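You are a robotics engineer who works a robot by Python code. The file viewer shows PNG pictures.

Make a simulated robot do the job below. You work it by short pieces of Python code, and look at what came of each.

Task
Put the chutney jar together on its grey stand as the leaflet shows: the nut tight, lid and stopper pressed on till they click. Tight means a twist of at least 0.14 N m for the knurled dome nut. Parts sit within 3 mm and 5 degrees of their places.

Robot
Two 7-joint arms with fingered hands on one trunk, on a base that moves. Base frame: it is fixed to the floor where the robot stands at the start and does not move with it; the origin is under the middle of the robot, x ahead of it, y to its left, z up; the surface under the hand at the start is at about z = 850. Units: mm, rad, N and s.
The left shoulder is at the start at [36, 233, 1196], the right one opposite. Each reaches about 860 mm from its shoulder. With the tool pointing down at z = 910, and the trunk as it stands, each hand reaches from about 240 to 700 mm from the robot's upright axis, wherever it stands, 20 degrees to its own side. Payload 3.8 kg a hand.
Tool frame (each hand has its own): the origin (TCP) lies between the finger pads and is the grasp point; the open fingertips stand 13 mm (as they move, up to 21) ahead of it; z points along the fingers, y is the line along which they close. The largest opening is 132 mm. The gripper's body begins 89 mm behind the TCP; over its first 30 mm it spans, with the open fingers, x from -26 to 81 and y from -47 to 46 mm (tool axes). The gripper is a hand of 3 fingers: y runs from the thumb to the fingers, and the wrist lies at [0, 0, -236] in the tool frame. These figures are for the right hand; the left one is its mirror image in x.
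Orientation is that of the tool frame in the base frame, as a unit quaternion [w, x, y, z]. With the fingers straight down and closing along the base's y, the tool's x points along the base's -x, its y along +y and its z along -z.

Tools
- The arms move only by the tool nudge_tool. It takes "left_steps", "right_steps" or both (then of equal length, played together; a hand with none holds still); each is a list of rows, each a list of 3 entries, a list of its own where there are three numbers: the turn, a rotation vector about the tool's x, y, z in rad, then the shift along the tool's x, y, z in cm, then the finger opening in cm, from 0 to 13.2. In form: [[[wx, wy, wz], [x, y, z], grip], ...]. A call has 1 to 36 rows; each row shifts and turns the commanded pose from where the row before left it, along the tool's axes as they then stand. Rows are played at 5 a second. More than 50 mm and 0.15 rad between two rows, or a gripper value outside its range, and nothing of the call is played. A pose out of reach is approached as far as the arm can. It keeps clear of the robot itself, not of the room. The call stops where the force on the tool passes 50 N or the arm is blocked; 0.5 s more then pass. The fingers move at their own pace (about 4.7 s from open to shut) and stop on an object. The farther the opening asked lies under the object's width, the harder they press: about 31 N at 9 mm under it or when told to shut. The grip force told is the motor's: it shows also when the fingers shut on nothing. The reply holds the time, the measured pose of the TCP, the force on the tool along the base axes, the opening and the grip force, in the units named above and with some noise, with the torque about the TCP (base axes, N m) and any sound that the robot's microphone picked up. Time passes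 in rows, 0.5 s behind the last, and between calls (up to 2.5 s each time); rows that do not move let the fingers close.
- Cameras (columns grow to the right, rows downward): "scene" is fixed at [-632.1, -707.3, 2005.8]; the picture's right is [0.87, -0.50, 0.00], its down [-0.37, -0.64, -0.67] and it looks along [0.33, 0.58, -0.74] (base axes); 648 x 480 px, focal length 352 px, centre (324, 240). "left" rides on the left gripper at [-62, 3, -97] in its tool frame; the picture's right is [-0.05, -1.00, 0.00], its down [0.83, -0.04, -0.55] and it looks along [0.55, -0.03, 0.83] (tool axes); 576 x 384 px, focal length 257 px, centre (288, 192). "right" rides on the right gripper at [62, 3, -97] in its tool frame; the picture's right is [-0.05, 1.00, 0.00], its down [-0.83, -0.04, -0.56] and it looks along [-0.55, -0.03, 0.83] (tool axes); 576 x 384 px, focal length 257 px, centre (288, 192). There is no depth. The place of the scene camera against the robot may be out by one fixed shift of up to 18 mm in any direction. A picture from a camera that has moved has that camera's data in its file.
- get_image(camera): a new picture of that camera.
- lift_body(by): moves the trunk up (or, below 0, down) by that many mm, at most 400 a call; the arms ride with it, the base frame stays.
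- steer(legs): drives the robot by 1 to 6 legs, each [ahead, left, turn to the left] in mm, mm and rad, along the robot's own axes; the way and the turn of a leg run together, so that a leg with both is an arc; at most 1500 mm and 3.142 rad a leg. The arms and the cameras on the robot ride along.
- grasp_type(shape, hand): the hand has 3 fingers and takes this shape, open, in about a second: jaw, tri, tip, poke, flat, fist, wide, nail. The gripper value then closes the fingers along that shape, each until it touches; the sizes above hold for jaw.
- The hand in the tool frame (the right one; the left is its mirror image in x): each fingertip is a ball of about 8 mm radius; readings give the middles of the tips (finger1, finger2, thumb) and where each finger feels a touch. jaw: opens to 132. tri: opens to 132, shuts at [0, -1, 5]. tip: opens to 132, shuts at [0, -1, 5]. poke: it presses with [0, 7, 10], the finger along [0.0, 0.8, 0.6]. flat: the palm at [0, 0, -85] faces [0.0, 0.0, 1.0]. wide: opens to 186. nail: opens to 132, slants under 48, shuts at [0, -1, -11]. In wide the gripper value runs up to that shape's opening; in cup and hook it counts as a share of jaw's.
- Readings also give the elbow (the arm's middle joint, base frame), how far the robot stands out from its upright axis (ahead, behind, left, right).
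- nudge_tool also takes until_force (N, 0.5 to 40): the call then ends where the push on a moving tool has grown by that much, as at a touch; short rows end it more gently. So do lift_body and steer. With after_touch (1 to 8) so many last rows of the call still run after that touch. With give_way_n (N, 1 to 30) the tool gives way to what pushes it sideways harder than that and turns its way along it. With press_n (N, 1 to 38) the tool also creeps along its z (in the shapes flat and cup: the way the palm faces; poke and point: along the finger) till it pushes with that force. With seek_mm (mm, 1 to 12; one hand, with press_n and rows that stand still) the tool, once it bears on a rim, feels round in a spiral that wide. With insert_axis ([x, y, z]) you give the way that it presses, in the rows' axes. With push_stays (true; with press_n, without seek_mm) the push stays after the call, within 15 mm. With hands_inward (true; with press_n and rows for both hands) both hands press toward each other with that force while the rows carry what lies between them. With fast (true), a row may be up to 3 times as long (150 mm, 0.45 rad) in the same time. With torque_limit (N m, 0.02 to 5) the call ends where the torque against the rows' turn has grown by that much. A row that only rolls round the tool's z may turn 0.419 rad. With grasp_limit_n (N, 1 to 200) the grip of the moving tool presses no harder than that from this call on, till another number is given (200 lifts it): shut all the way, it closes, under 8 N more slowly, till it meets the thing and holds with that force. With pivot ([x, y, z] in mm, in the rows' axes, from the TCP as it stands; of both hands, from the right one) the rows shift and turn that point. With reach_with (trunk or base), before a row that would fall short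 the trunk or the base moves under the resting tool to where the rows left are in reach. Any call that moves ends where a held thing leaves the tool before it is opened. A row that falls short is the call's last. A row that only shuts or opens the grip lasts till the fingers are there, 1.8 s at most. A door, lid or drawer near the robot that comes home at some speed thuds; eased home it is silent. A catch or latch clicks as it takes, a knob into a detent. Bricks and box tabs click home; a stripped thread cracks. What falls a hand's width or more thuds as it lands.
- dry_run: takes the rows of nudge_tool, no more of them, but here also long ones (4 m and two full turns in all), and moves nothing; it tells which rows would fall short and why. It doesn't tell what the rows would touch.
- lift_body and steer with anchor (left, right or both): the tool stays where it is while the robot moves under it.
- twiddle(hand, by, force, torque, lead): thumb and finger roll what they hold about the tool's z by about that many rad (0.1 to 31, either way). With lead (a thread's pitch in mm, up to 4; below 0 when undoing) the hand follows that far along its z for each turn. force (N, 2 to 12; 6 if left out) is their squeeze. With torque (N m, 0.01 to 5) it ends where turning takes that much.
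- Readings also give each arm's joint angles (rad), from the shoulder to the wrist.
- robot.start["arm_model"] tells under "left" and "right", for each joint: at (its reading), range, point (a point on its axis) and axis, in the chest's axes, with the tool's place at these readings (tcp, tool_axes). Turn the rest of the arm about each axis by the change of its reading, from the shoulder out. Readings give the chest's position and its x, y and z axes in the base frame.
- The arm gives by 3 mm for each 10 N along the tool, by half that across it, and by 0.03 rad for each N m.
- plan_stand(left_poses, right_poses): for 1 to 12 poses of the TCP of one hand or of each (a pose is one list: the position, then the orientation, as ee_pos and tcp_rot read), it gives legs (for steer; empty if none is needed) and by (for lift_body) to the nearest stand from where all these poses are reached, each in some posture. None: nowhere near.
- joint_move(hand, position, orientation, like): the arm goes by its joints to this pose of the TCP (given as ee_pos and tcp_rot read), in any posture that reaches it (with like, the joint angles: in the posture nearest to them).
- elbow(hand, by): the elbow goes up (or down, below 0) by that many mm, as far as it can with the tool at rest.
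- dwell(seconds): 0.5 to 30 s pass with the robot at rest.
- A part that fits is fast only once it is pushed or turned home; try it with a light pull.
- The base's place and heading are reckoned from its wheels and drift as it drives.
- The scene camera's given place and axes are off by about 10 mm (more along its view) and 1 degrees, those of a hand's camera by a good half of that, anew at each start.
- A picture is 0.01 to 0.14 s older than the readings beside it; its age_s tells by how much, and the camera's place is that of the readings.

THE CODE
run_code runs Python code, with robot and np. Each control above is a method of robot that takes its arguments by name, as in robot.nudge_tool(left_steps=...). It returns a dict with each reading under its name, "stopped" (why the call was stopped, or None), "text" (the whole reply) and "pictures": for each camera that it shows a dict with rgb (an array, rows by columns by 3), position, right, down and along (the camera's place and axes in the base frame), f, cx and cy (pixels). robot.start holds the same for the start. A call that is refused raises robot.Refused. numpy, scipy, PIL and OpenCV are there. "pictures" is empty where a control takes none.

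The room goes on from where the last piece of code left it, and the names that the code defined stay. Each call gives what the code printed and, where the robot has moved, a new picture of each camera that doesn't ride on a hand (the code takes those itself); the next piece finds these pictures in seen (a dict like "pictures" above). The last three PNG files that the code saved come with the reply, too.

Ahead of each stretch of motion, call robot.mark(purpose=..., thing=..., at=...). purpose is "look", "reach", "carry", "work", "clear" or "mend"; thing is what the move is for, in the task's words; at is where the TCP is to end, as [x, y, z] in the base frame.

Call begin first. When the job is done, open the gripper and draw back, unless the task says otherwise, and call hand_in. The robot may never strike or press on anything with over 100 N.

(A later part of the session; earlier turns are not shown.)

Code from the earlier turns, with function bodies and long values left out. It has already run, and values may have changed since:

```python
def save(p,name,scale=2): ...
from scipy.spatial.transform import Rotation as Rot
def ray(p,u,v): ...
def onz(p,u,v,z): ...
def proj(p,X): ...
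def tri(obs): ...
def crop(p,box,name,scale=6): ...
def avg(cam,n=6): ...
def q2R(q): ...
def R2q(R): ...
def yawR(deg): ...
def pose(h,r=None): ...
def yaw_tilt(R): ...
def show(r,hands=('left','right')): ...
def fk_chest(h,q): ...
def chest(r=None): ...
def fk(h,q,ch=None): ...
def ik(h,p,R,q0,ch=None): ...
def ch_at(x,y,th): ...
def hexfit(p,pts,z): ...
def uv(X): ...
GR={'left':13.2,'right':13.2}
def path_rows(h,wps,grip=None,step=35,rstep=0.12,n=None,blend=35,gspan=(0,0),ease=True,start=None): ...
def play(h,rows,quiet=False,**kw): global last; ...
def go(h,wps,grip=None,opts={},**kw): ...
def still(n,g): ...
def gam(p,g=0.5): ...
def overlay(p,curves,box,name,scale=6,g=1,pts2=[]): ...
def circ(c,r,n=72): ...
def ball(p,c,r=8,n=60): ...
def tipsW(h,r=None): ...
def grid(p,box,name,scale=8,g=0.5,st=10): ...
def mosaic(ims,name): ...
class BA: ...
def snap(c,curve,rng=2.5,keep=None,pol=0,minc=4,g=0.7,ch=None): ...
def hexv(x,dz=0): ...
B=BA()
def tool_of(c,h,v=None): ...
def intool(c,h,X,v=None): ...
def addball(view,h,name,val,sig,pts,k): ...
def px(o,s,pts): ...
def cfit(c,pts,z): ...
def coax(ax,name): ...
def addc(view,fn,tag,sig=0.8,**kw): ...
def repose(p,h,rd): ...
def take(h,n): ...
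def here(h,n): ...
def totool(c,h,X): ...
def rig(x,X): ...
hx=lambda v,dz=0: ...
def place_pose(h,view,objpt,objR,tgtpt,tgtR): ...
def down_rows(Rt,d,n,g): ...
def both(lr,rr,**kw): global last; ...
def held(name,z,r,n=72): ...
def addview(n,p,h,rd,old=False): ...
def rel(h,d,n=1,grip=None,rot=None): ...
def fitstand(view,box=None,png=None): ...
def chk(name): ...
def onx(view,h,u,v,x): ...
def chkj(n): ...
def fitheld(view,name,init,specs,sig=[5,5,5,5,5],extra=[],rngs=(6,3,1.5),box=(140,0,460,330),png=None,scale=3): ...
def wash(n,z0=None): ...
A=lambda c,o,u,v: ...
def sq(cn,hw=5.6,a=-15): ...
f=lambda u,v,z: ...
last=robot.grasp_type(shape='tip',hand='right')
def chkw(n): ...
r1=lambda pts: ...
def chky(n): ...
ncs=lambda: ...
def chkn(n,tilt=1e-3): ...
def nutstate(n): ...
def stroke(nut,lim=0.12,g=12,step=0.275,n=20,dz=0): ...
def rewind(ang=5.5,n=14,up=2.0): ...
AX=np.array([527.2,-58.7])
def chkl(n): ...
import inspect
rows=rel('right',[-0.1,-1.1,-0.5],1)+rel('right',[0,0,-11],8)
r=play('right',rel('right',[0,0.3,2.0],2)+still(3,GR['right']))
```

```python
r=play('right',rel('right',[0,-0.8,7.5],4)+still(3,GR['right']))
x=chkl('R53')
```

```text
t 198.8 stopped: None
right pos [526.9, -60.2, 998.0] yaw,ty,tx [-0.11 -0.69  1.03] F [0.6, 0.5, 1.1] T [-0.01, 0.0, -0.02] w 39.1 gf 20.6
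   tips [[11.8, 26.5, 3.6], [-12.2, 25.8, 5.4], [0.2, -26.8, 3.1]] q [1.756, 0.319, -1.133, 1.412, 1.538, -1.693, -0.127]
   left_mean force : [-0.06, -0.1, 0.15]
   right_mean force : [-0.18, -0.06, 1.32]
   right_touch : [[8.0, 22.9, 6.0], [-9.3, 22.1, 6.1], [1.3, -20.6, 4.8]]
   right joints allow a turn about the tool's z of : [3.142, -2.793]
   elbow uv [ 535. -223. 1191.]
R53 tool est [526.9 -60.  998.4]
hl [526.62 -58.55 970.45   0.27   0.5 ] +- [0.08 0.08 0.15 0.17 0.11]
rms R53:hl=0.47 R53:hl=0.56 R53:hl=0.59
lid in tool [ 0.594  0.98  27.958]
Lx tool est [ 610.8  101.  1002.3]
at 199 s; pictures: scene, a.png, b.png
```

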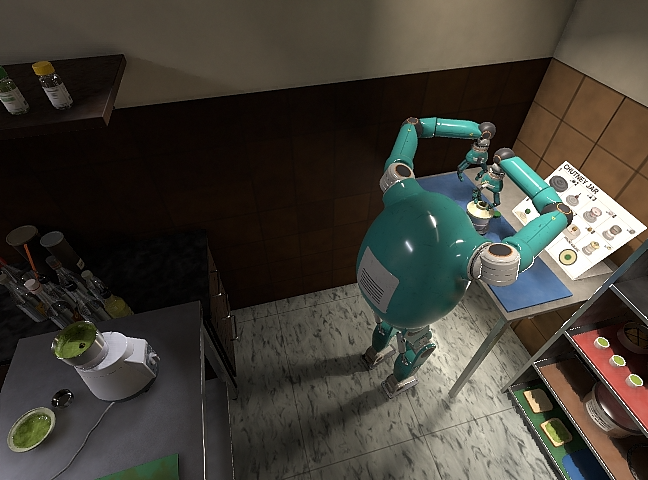

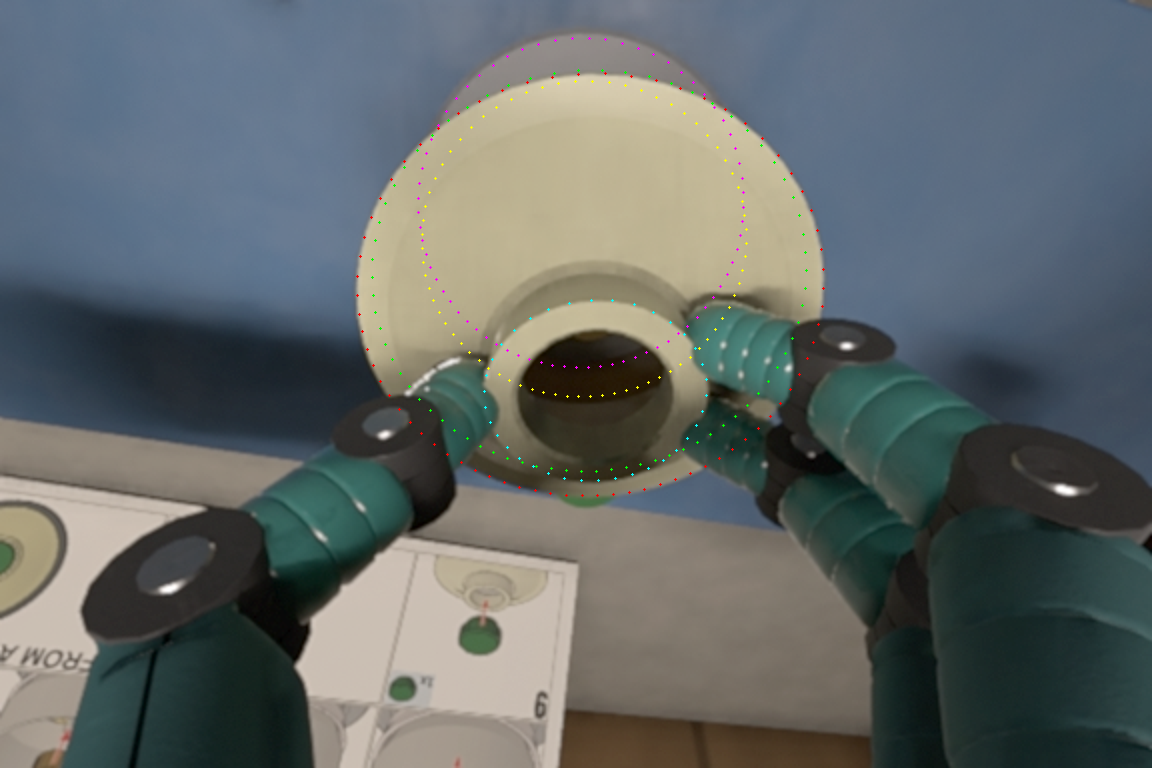

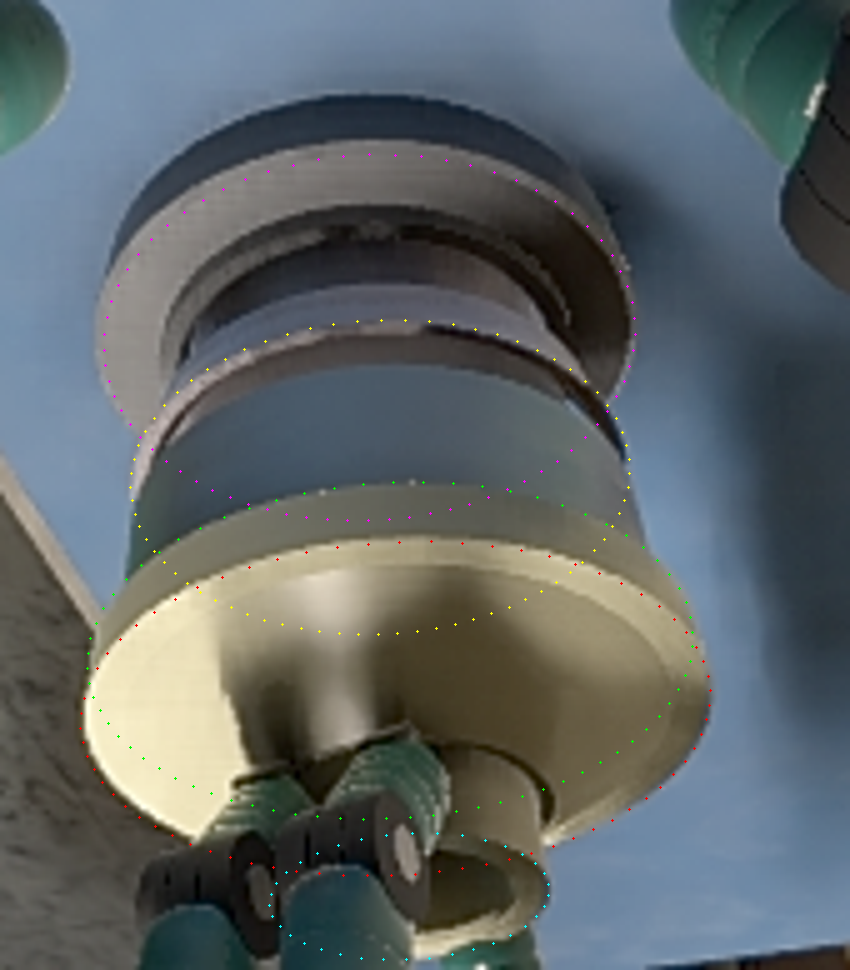

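```python
a0=B.cam('Lx')['rgb'].copy() if isinstance(B.cam('Lx'),dict) else None
r=play('right',rel('right',[0,0,3.0],2)+still(3,GR['right']))
x=chkl('R54')
```

```text
t 199.9 stopped: None
right pos [527.0, -60.3, 1000.2] yaw,ty,tx [-0.11 -0.57  1.03] F [0.2, 0.2, -2.5] T [-0.05, -0.01, -0.01] w 38.9 gf 20.2
   tips [[12.0, 26.8, 5.1], [-12.2, 25.8, 5.4], [0.7, -27.1, 4.0]] q [1.756, 0.319, -1.131, 1.412, 1.539, -1.696, -0.127]
   left_mean force : [0.06, 0.28, -0.25]
   right_mean force : [-0.05, 0.15, -2.62]
   right_touch : [[8.0, 22.9, 4.9], [-8.2, 21.6, 6.7], [0.7, -20.9, 3.6]]
   right joints allow a turn about the tool's z of : [3.142, -2.793]
   elbow uv [ 535. -223. 1191.]
R54 tool est [526.4 -60.  999.9]
hl [526.08 -58.34 971.67   0.58   0.52] +- [0.08 0.08 0.15 0.17 0.11]
rms R54:hl=0.54 R54:hl=0.66 R54:hl=0.61
lid in tool [ 0.613  1.175 28.209]
Lx tool est [ 611.   100.8 1001.7]
at 200 s; pictures: scene, a.png, b.png
```

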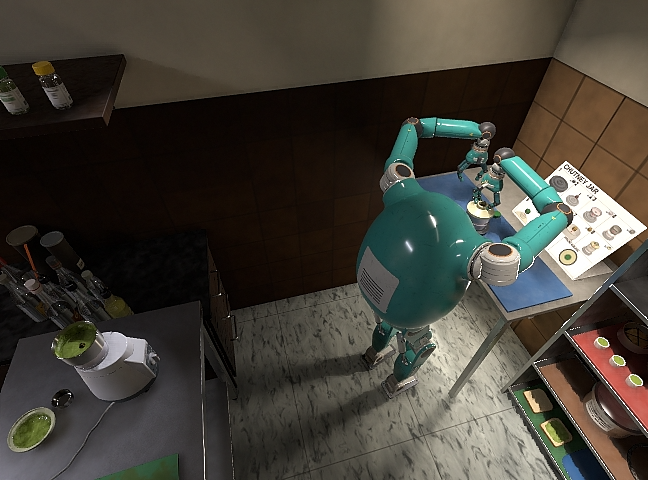

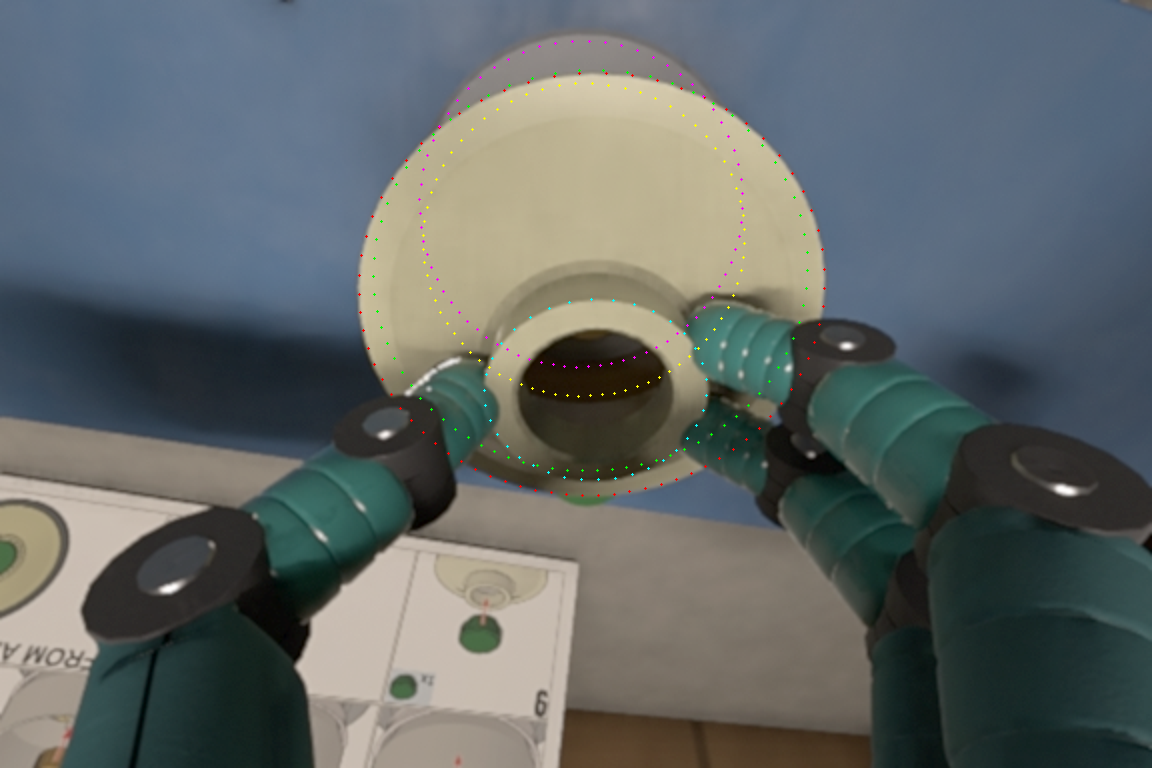

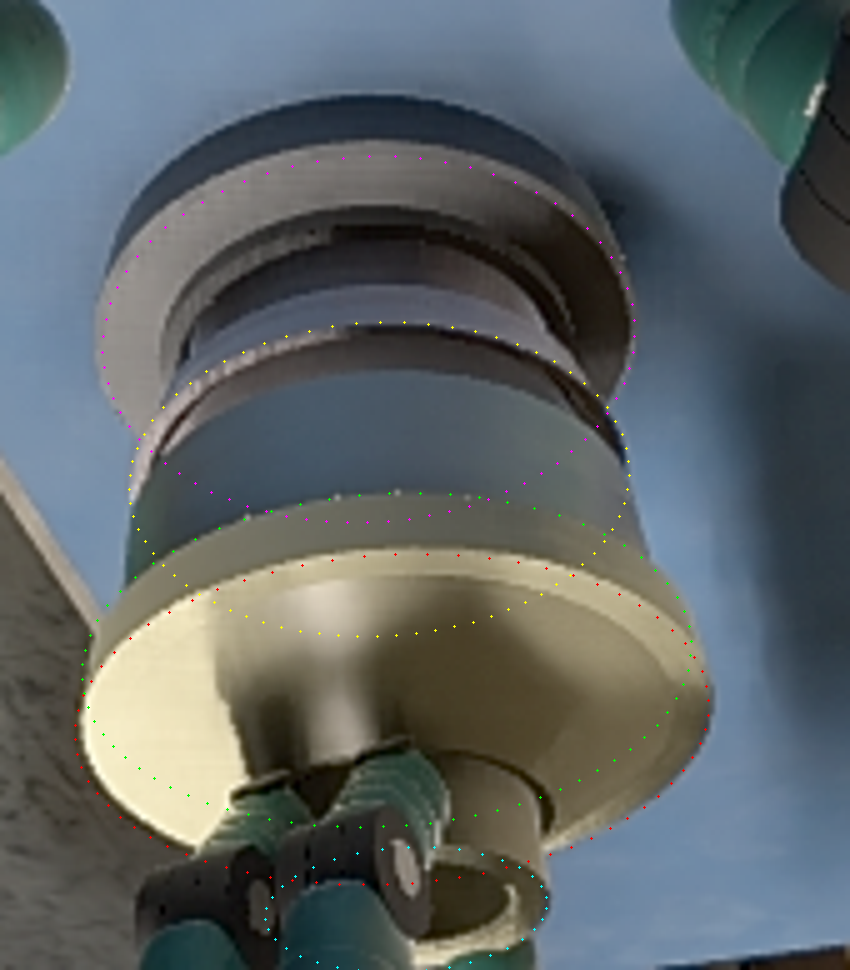

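```python
r=play('right',rel('right',[0.3,0,-2.8],2))
robot.mark(purpose='clear',thing='lid',at=[470,-300,1050])
r=play('right',still(1,5.8))
c=take('left','L60'); 
from PIL import Image
print(type(c))
overlay(c,[circ([672.1,-61.4,880],20.5),circ([672.1,-61.4,862.3],15)],(0,0,576,384),'a.png',2,.7)
```

```text
t 200.5 stopped: None
right pos [526.7, -60.1, 998.1] yaw,ty,tx [-0.11 -0.69  1.03] F [-0.7, 0.4, 1.2] T [-0.03, 0.01, -0.01] w 38.9 gf 19.9
   tips [[12.0, 26.8, 5.1], [-12.2, 25.8, 5.4], [-0.2, -27.1, 3.3]] q [1.754, 0.318, -1.133, 1.412, 1.536, -1.693, -0.126]
   right_touch : [[7.8, 22.9, 4.8], [-7.7, 21.5, 5.7], [1.2, -20.9, 4.4]]
   right joints allow a turn about the tool's z of : [3.142, -2.793]
   elbow uv [ 535. -223. 1191.]
t 201.7 stopped: None
right pos [527.8, -60.5, 995.8] yaw,ty,tx [-0.11 -0.57  1.03] F [0.0, -0.2, -0.1] T [-0.03, 0.0, 0.0] w 57.7 gf 0.1
   tips [[11.8, 36.6, 5.7], [-13.6, 37.5, 5.6], [0.5, -37.2, 4.1]] q [1.752, 0.319, -1.133, 1.412, 1.536, -1.693, -0.127]
   left_mean force : [0.05, 0.09, -0.02]
   right_mean force : [-0.08, 0.62, 1.27]
   right joints allow a turn about the tool's z of : [3.142, -2.793]
   elbow uv [ 532. -222. 1192.]
L60 tool est [ 610.9   99.7 1001.7]
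<class 'dict'>
at 202 s; pictures: scene, a.png
```

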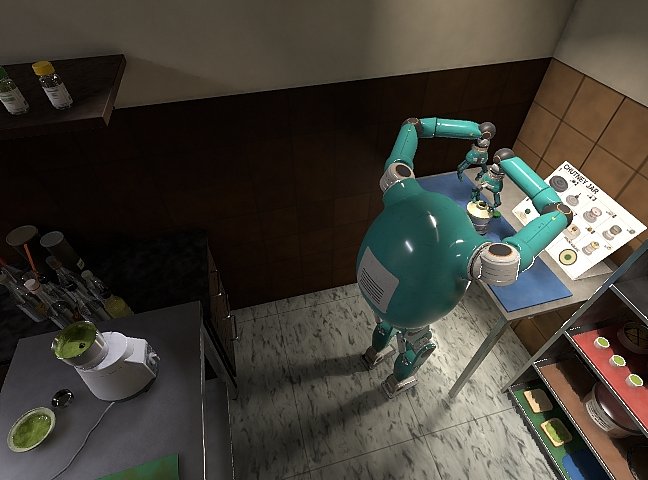

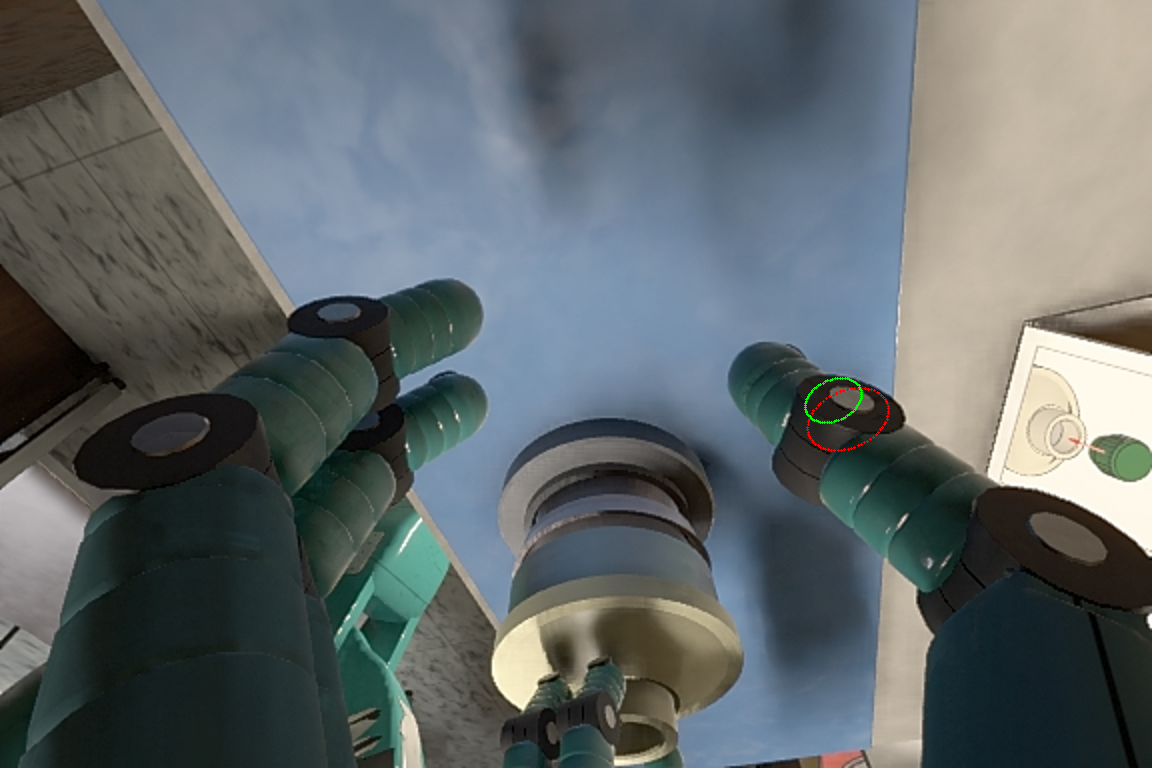

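```python
p0,R0=pose('right')
rr=path_rows('right',[(p0+[0,0,55],None),((470,-270,1055),yawR(55))],n=16,blend=22)
lr=still(5,GR['left'])+path_rows('left',[((664,-25,975),yawR(20))],n=11)
d=robot.dry_run(left_steps=lr,right_steps=rr);print(d['text'])
print(max(np.linalg.norm(r[1]) for r in rr+lr),max(np.linalg.norm(r[0]) for r in rr+lr))
p=p0.copy();R_=R0
for r in rr:
    p=p+R_.apply(np.array(r[1])*10);R_=R_*Rot.from_rotvec(r[0]);print(p.round(0),yaw_tilt(R_))
```

```text
every row is in reach
left fingertips at the last pose, as now bent (base frame): [[663.0, 13.0, 969.0], [641.0, 3.0, 969.0], [676.0, -58.0, 970.0]]
right fingertips at the last pose, as now bent (base frame): [[432.0, -258.0, 1051.0], [446.0, -238.0, 1051.0], [500.0, -290.0, 1052.0]]
2.1046419873536086 0.0931577098900441
[ 528.  -60. 1006.] [-0.11 -0.57  1.03]
[ 528.  -60. 1021.] [-0.11 -0.57  1.03]
[ 528.  -61. 1038.] [-0.11 -0.57  1.03]
[ 525.  -69. 1049.] [ 1.86 -0.54  1.01]
[ 521.  -86. 1051.] [ 6.5  -0.46  0.94]
[ 516. -105. 1052.] [11.49 -0.37  0.87]
[ 510. -124. 1052.] [16.71 -0.3   0.78]
[ 505. -145. 1052.] [22.04 -0.22  0.69]
[ 499. -165. 1053.] [27.38 -0.16  0.59]
[ 493. -185. 1053.] [32.6  -0.11  0.48]
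[ 488. -204. 1054.] [37.59 -0.07  0.38]
[ 483. -221. 1054.] [42.23 -0.04  0.28]
[ 479. -237. 1054.] [46.41 -0.02  0.19]
[ 475. -251. 1055.] [50.   -0.01  0.11]
[ 472. -262. 1055.] [52.91 -0.    0.05]
[ 470. -270. 1055.] [55.  0. -0.]
at 202 s; pictures: scene
```

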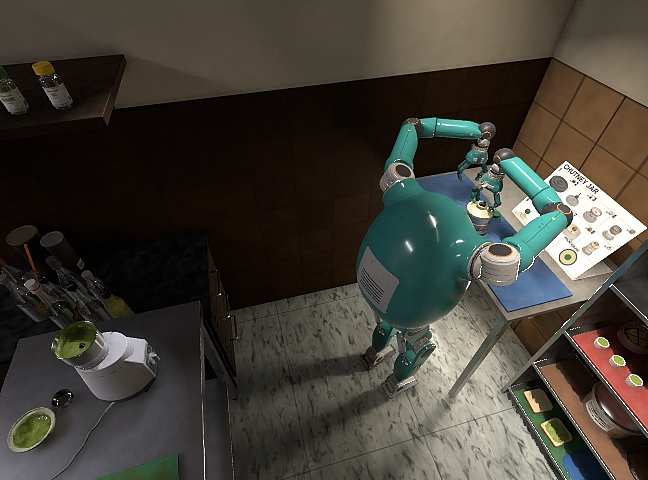

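```python
robot.mark(purpose='reach',thing='stopper',at=[672,-61,882])
both(lr,rr)
c=take('left','L61');cr=take('right','R61')
cs=[circ([672.1,-61.4,880],20.5),circ([672.1,-61.4,862.3],15),circ(np.r_[AX,969.5],57.23),circ(np.r_[AX,997],23.1)]
overlay(c,cs,(0,0,576,384),'a.png',2,.7);overlay(cr,cs,(0,0,576,384),'b.png',2,.7)
```

```text
t 205.3 stopped: None
left pos [663.0, -24.2, 973.6] yaw,ty,tx [20.15  0.04  0.23] F [0.8, 0.2, -0.6] T [0.0, 0.01, -0.02] w 53.7 gf 0.1
   tips [[-12.3, 34.8, 4.2], [11.9, 33.3, 5.2], [0.2, -36.7, 3.5]] q [1.655, 0.752, -1.234, 1.255, -1.545, 1.609, -0.37]
right pos [469.0, -269.1, 1054.7] yaw,ty,tx [54.92  0.   -0.  ] F [-0.5, 0.0, 1.4] T [-0.03, 0.0, 0.04] w 57.6 gf 0.1
   tips [[11.8, 36.6, 5.7], [-13.6, 37.5, 5.6], [0.5, -37.2, 4.1]] q [1.658, 0.976, -1.005, 2.063, 1.796, -1.758, -1.052]
   left joints allow a turn about the tool's z of : [2.618, -3.316]
   right joints allow a turn about the tool's z of : [4.189, -1.92]
[ 382.  289. 1200.] [ 544. -432. 1230.]
L61 tool est [663.5 -24.8 974.1]
R61 tool est [ 468.8 -269.8 1055.2]
at 205 s; pictures: scene, a.png, b.png
```

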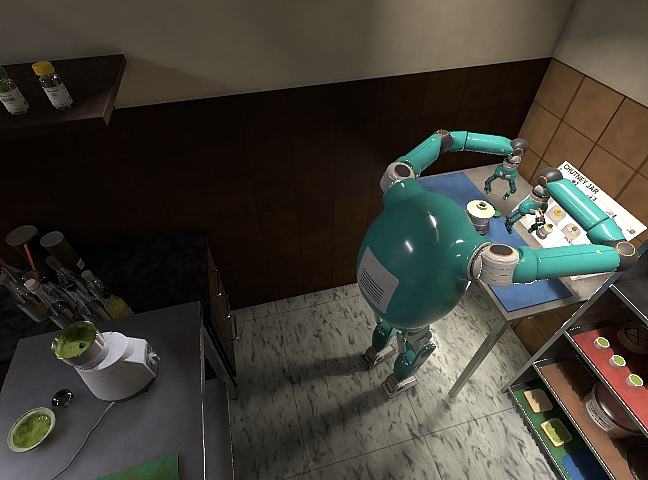

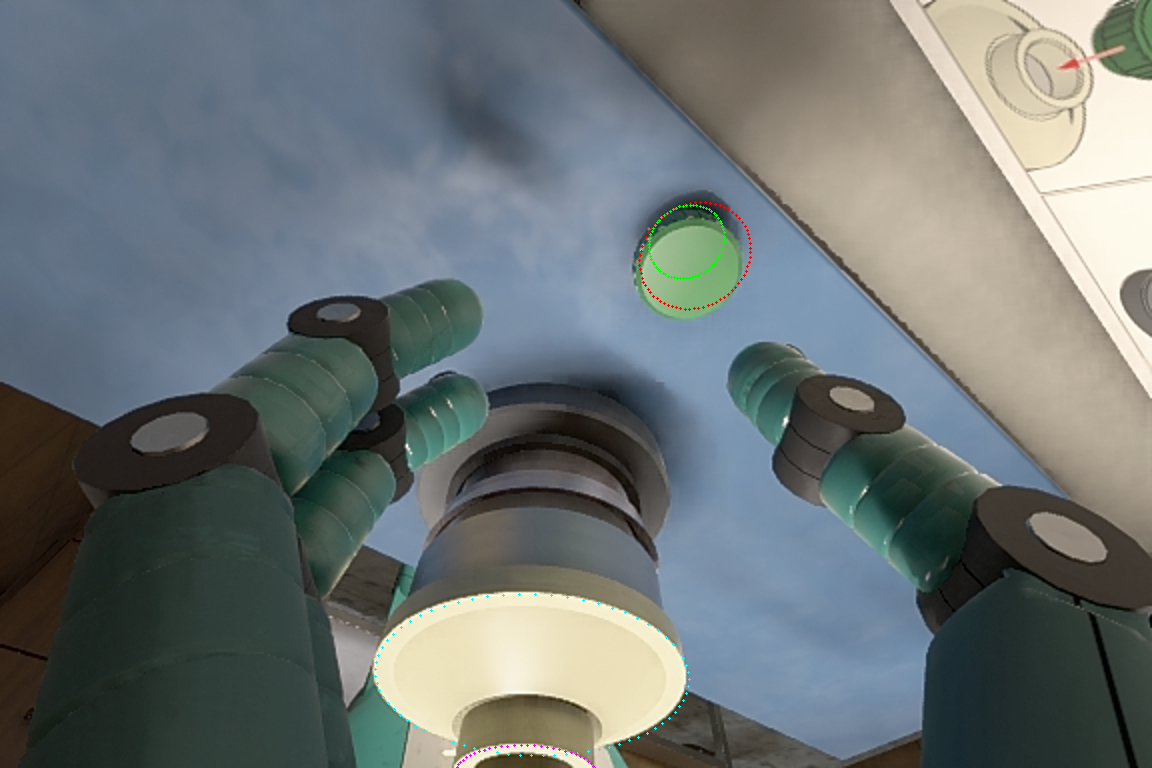

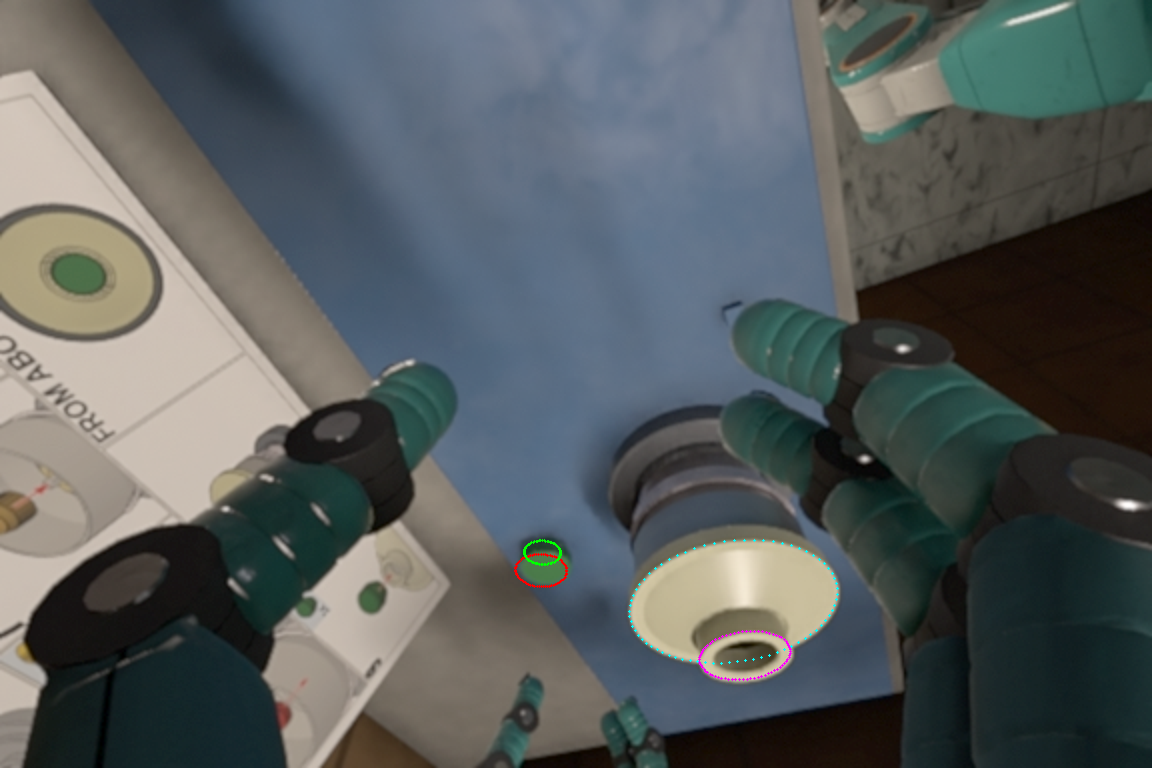

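```python
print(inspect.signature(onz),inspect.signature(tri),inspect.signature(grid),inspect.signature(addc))
cs_=seen['scene']
print('elbow',last['right_elbow'])
try:
    print('rack post foot',onz(cs_,(508,388),0),uv(onz(cs_,(508,388),0)))
except Exception as e: print(e)
overlay(c,[],(305,85,385,170),'a.png',11,.7);overlay(cr,[],(250,260,295,300),'b.png',20,.6)
```

```text
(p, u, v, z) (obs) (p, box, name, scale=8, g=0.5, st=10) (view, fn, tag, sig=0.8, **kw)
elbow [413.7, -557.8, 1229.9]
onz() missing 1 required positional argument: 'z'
at 205 s; pictures: a.png, b.png
```

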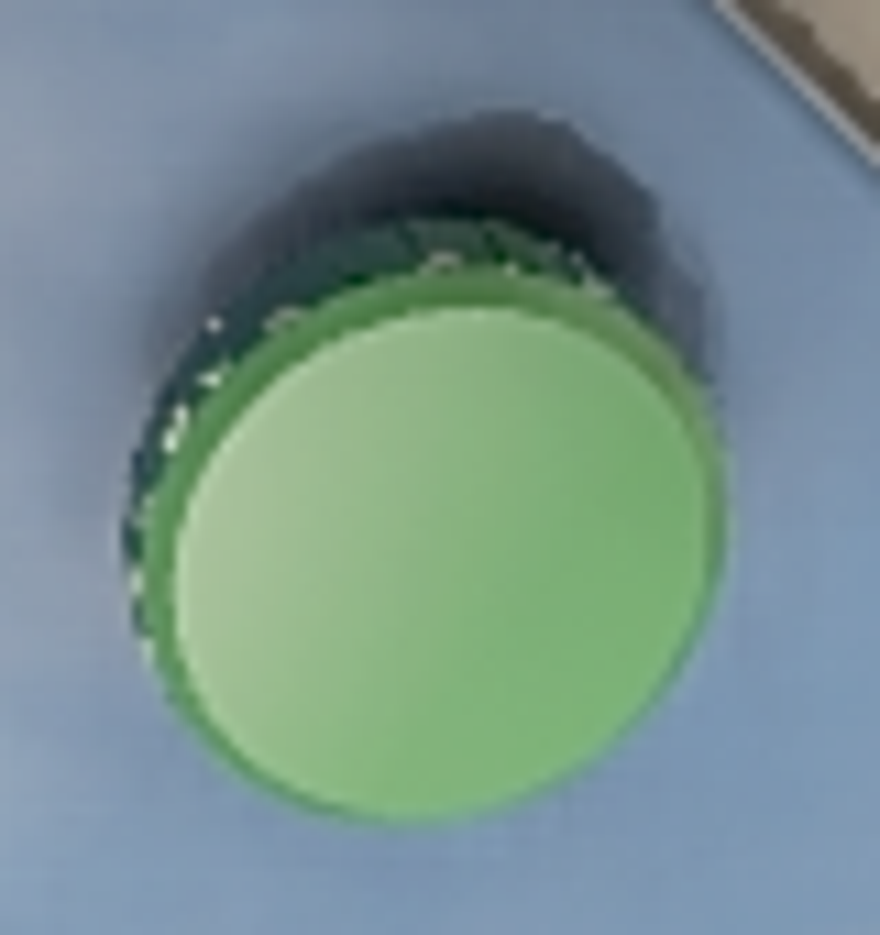

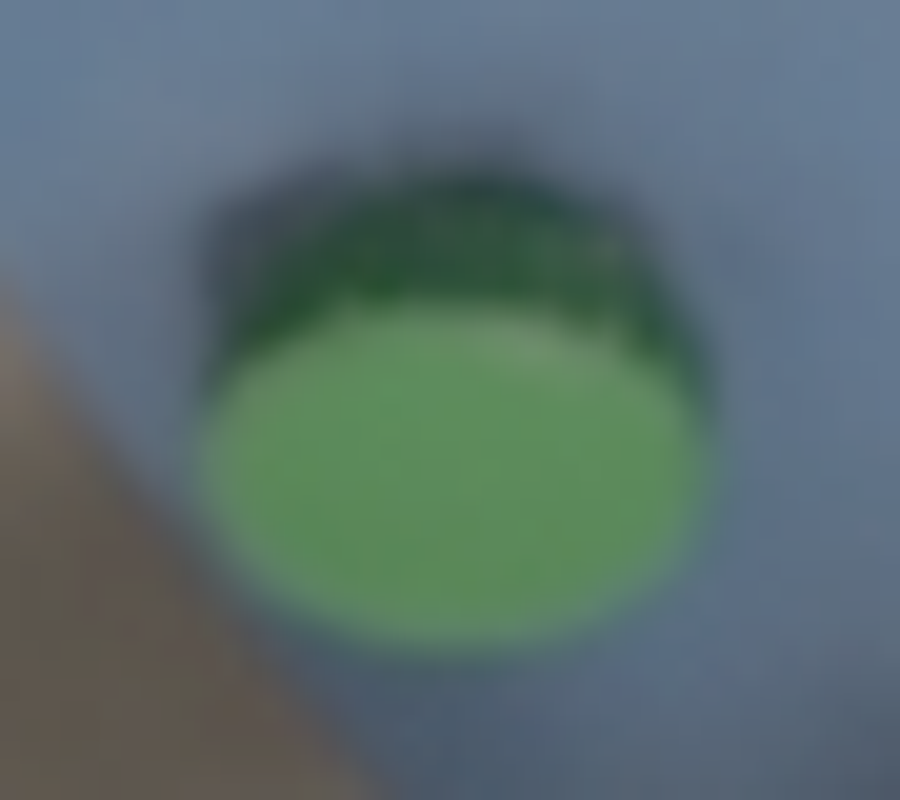

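```python
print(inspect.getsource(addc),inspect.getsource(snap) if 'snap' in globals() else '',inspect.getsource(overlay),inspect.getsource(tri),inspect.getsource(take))
print('rack post foot',onz(cs_,508,388,0),uv(onz(cs_,508,388,0)))
print(tri([(c,345,136.4),(cr,272.75,284.4)]))
```

```text
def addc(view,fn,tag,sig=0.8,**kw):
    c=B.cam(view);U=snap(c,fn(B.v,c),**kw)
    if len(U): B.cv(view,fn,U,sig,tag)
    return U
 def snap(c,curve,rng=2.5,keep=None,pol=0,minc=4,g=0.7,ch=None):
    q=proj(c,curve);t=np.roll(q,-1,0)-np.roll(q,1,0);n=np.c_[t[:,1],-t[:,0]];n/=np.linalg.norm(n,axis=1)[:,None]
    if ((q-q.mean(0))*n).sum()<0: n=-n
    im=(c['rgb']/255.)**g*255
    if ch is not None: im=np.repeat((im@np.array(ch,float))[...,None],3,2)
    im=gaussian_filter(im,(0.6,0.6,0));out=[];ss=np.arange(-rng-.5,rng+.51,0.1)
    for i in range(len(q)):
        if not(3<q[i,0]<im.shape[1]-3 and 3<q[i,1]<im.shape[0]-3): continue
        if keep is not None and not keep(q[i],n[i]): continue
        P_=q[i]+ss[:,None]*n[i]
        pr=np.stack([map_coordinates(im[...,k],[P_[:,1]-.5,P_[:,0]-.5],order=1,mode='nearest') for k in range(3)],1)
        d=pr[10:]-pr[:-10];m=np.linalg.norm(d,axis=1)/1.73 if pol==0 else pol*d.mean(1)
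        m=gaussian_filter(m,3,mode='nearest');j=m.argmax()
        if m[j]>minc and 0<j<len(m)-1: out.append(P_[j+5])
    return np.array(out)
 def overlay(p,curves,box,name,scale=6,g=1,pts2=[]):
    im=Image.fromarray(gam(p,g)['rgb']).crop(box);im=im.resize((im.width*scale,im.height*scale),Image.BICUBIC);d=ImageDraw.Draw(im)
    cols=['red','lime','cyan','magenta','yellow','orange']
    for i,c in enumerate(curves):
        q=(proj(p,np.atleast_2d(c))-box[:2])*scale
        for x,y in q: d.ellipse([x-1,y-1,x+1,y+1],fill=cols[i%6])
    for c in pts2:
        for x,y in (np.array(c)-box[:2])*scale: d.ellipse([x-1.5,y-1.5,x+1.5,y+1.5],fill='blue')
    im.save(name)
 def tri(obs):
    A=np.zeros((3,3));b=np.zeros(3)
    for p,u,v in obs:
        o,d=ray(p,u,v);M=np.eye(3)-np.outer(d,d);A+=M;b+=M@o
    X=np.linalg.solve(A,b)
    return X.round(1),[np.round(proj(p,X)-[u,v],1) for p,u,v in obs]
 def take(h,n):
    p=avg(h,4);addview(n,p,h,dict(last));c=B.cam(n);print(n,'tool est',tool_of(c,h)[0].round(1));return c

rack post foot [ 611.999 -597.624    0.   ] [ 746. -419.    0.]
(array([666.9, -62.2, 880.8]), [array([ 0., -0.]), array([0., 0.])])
at 205 s; pictures: none, as the robot has not moved
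```

```python
sc=avg('scene',6)
for u,v in [(508,388),(509,381),(585,478),(570,335),(646,420),(610,283),(647,322)]:
    print((u,v),[ (z,uv(onz(sc,u,v,z)).tolist()[:2]) for z in (0,100,600,700,800,1000,1100,1200)])
grid(sc,(490,170,648,420),'a.png',5,0.6,20)
```

```text
(508, 388) [(0, [746.0, -419.0]), (100, [687.0, -440.0]), (600, [395.0, -547.0]), (700, [336.0, -568.0]), (800, [278.0, -590.0]), (1000, [161.0, -632.0]), (1100, [102.0, -654.0]), (1200, [44.0, -675.0])]
(509, 381) [(0, [774.0, -386.0]), (100, [714.0, -409.0]), (600, [415.0, -524.0]), (700, [355.0, -547.0]), (800, [295.0, -570.0]), (1000, [175.0, -616.0]), (1100, [115.0, -639.0]), (1200, [55.0, -662.0])]
(585, 478) [(0, [851.0, -881.0]), (100, [787.0, -879.0]), (600, [469.0, -871.0]), (700, [405.0, -869.0]), (800, [341.0, -867.0]), (1000, [214.0, -864.0]), (1100, [150.0, -862.0]), (1200, [86.0, -860.0])]
(570, 335) [(0, [1308.0, -235.0]), (100, [1221.0, -266.0]), (600, [789.0, -418.0]), (700, [702.0, -449.0]), (800, [616.0, -479.0]), (1000, [443.0, -540.0]), (1100, [356.0, -571.0]), (1200, [270.0, -601.0])]
(646, 420) [(0, [1350.0, -748.0]), (100, [1261.0, -753.0]), (600, [818.0, -778.0]), (700, [729.0, -783.0]), (800, [641.0, -788.0]), (1000, [464.0, -797.0]), (1100, [375.0, -802.0]), (1200, [286.0, -807.0])]
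(610, 283) [(0, [1854.0, 26.0]), (100, [1741.0, -18.0]), (600, [1172.0, -235.0]), (700, [1058.0, -279.0]), (800, [944.0, -322.0]), (1000, [717.0, -409.0]), (1100, [603.0, -453.0]), (1200, [489.0, -496.0])]
(647, 322) [(0, [1845.0, -284.0]), (100, [1732.0, -312.0]), (600, [1165.0, -452.0]), (700, [1052.0, -480.0]), (800, [939.0, -508.0]), (1000, [712.0, -565.0]), (1100, [599.0, -593.0]), (1200, [485.0, -621.0])]
at 205 s; pictures: a.png
```

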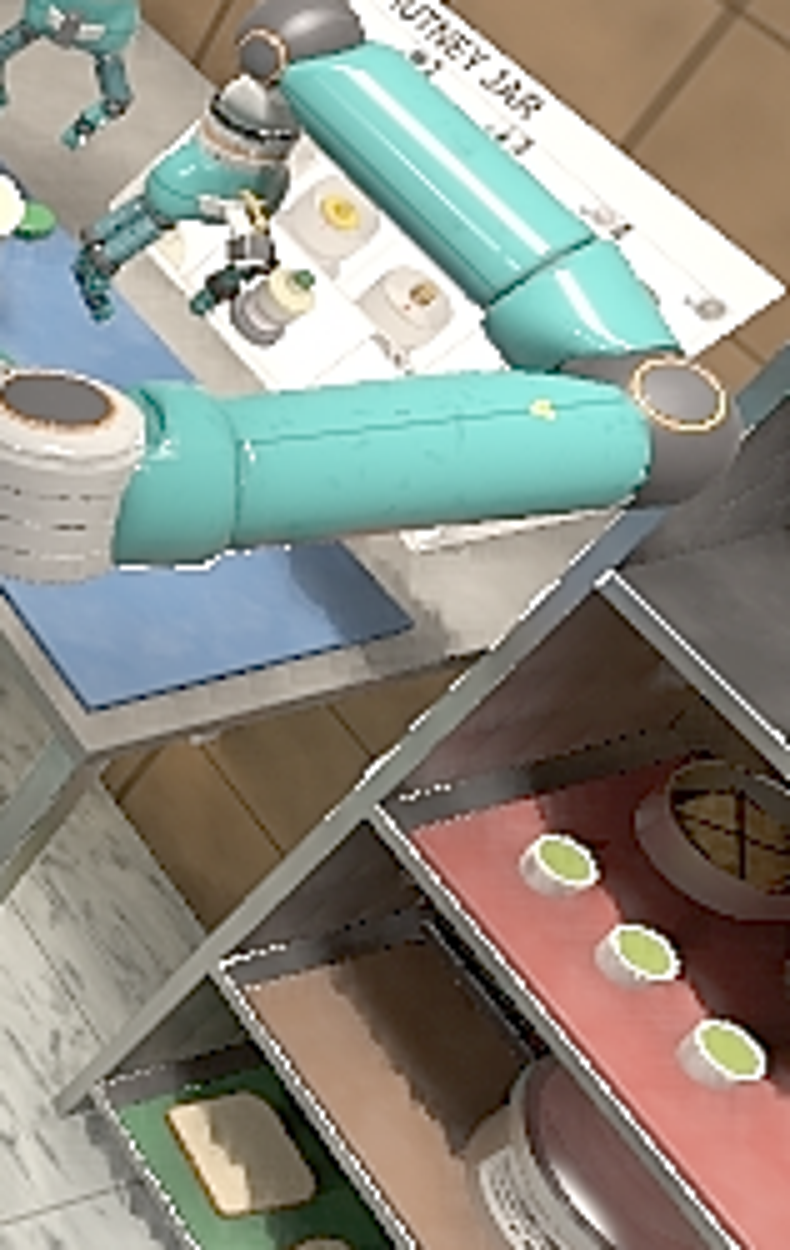

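```python
from scipy.optimize import least_squares
def fitc(c,z,U):
    P=np.array([onz(c,u,v,z) for u,v in U])[:,:2]
    s=least_squares(lambda x:np.linalg.norm(P-x[:2],axis=1)-x[2],np.r_[P.mean(0),19],loss='soft_l1',f_scale=.3);return s.x,np.std(s.fun)
U=snap(c,circ([666.9,-62.2,880.8],18.5,72),rng=1.5,pol=-1,ch=[1,0,0],minc=5);print(len(U),fitc(c,880.8,U))
S0=np.array([666.9,-62.2])
cs=[circ(np.r_[S0,880.8],18.5,36),circ(np.r_[S0,879],20.2,36),circ(np.r_[S0,870],20.2,36),circ(np.r_[S0,862.3],15,36)]
overlay(c,cs,(305,85,385,170),'a.png',11,.7,[U]);overlay(cr,cs,(250,260,295,300),'b.png',20,.6)
```

```text
59 (array([666.305, -62.312,  18.131]), np.float64(0.10380133182801032))
at 205 s; pictures: a.png, b.png
```

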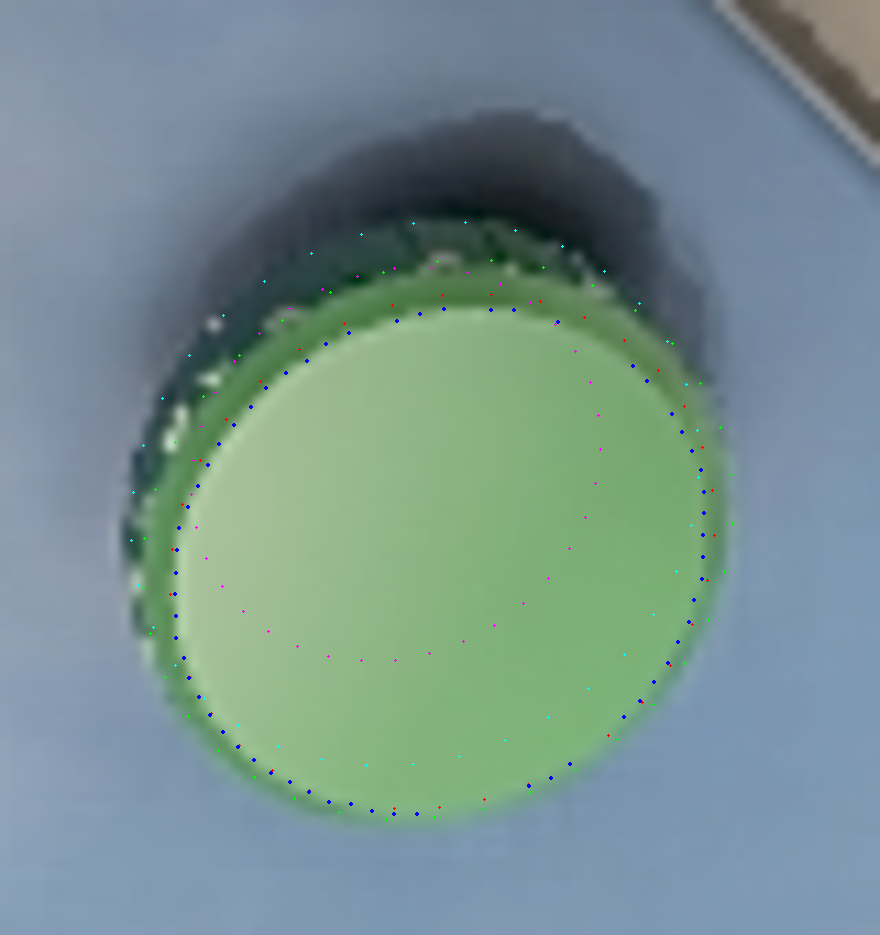

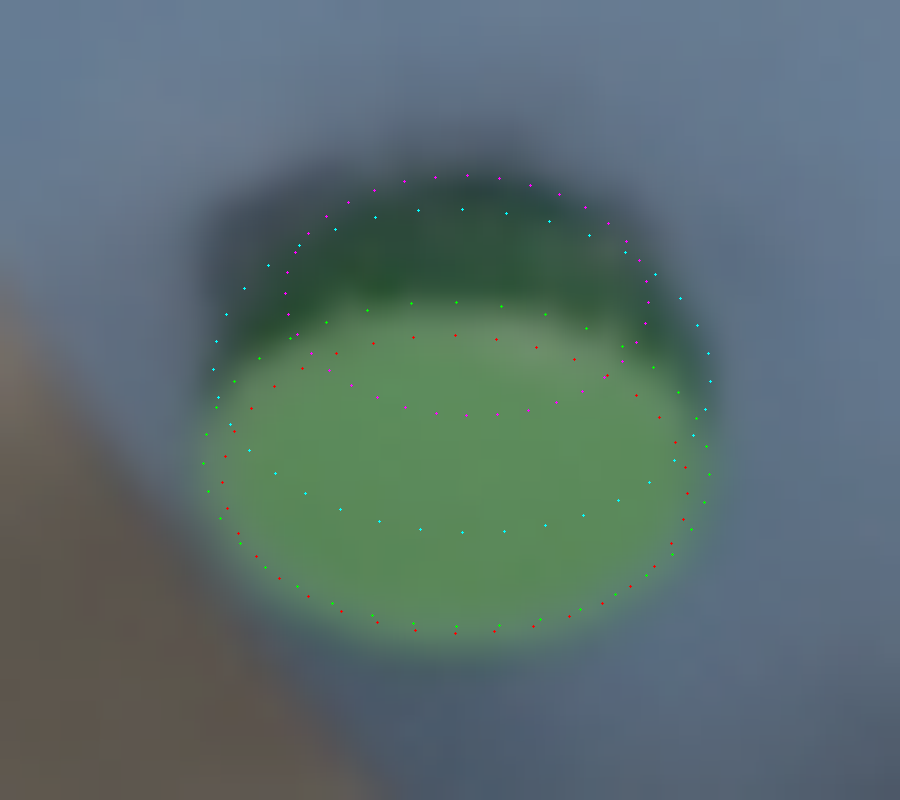

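```python
ST=np.array([666.4,-62.2,881.2])
Rg=yawR(20)
pg=ST-Rg.apply([0,1.0,0]);pg[2]=881
go('left',[(pg+[0,0,30],Rg)],grip=5.4,n=7,start=here('left','L61'))
c2=take('left','L62')
for z in (879,881,883):
    out=[]
    for cc in (c,c2):
        S=onz(cc,*proj(cc,ST),z)
        for it in range(3):
            U=snap(cc,circ(np.r_[S[:2],z],18.13,72),rng=(3,2,1.5)[it],pol=-1,ch=[1,0,0],minc=5);x,s=fitc(cc,z,U);S=x
        out.append((len(U),x.round(2),round(s,2)))
    print(z,out)
cs=[circ(ST,18.13,36),circ(ST-[0,0,1.8],20.2,36),circ(ST-[0,0,12],20.2,36)]
overlay(c2,cs,(170,90,430,290),'a.png',4,.7,[U])
```

```text
t 207.0 stopped: None
left pos [666.5, -62.9, 911.3] yaw,ty,tx [19.59  0.41 -0.3 ] F [-0.3, 0.5, -0.1] T [-0.03, 0.0, -0.01] w 53.7 gf 0.0
   tips [[-12.3, 34.8, 4.2], [11.9, 33.3, 5.2], [0.2, -36.7, 3.5]] q [1.593, 0.62, -1.276, 1.162, -1.602, 1.513, -0.361]
   left joints allow a turn about the tool's z of : [2.618, -3.316]
   elbow uv [ 402.  257. 1166.]
L62 tool est [667.  -63.5 911.1]
879 [(67, array([665.82, -62.99,  18.33]), np.float64(0.11)), (68, array([664.93, -63.2 ,  18.66]), np.float64(0.08))]
881 [(67, array([666.36, -62.26,  18.13]), np.float64(0.11)), (70, array([665.84, -62.72,  18.34]), np.float64(0.06))]
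883 [(68, array([666.9 , -61.52,  17.93]), np.float64(0.12)), (70, array([666.75, -62.23,  18.04]), np.float64(0.06))]
at 207 s; pictures: scene, a.png
```

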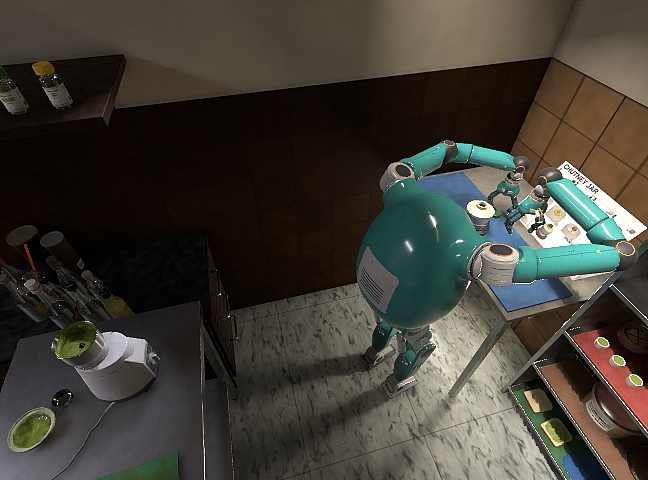

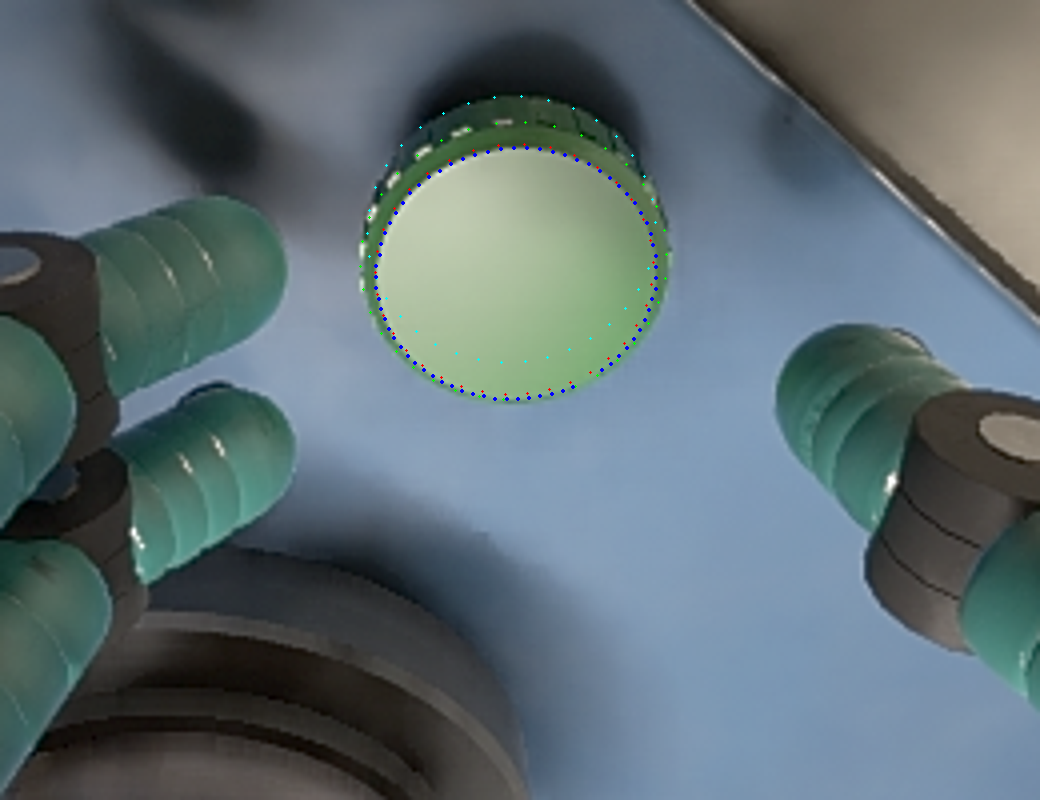

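```python
ST=np.array([666.55,-62.35,882.5])
pg=ST-Rg.apply([0,1.0,0]);pg[2]=881.7
o,Rn=here('left','L62')
go('left',[(pg,None)],n=4,start=(o,Rn))
c3=take('left','L63');cr=take('right','R63')
for z in (881,883,885):
    out=[]
    for cc in (c2,c3):
        S=onz(cc,*proj(cc,ST),z)
        for it in range(3):
            U=snap(cc,circ(np.r_[S[:2],z],18.1,72),rng=(3,2,1.5)[it],pol=-1,ch=[1,0,0],minc=5);x,s=fitc(cc,z,U);S=x
        out.append((len(U),x.round(2),round(s,2)))
    print(z,out)
cs=[circ(ST,18.1,36),circ(ST-[0,0,1.8],20.2,36),circ(ST-[0,0,12],20.2,36)]
print(totool(c3,'left',ST))
overlay(c3,cs,(170,90,430,290),'a.png',4,.7);overlay(cr,cs,(230,250,320,330),'b.png',10,.6)
```

```text
t 208.3 stopped: None
left pos [666.3, -63.0, 881.1] yaw,ty,tx [19.59  0.3  -0.28] F [0.5, 0.2, 0.1] T [0.0, -0.03, 0.04] w 53.7 gf 0.2
   tips [[-12.3, 34.8, 4.2], [11.9, 33.3, 5.2], [0.2, -36.7, 3.5]] q [1.553, 0.6, -1.295, 1.148, -1.63, 1.466, -0.367]
   left joints allow a turn about the tool's z of : [2.618, -3.316]
   elbow uv [ 398.  257. 1147.]
L63 tool est [666.3 -63.3 881.5]
R63 tool est [ 468.9 -269.3 1056.1]
881 [(70, array([665.84, -62.72,  18.34]), np.float64(0.06)), (35, array([665.13, -63.26,  18.51]), np.float64(0.08))]
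883 [(70, array([666.76, -62.23,  18.04]), np.float64(0.06)), (35, array([666.33, -62.6 ,  18.09]), np.float64(0.06))]
885 [(70, array([667.66, -61.74,  17.73]), np.float64(0.07)), (35, array([667.54, -61.91,  17.65]), np.float64(0.08))]
[-0.571  0.832 -1.048]
at 208 s; pictures: scene, a.png, b.png
```

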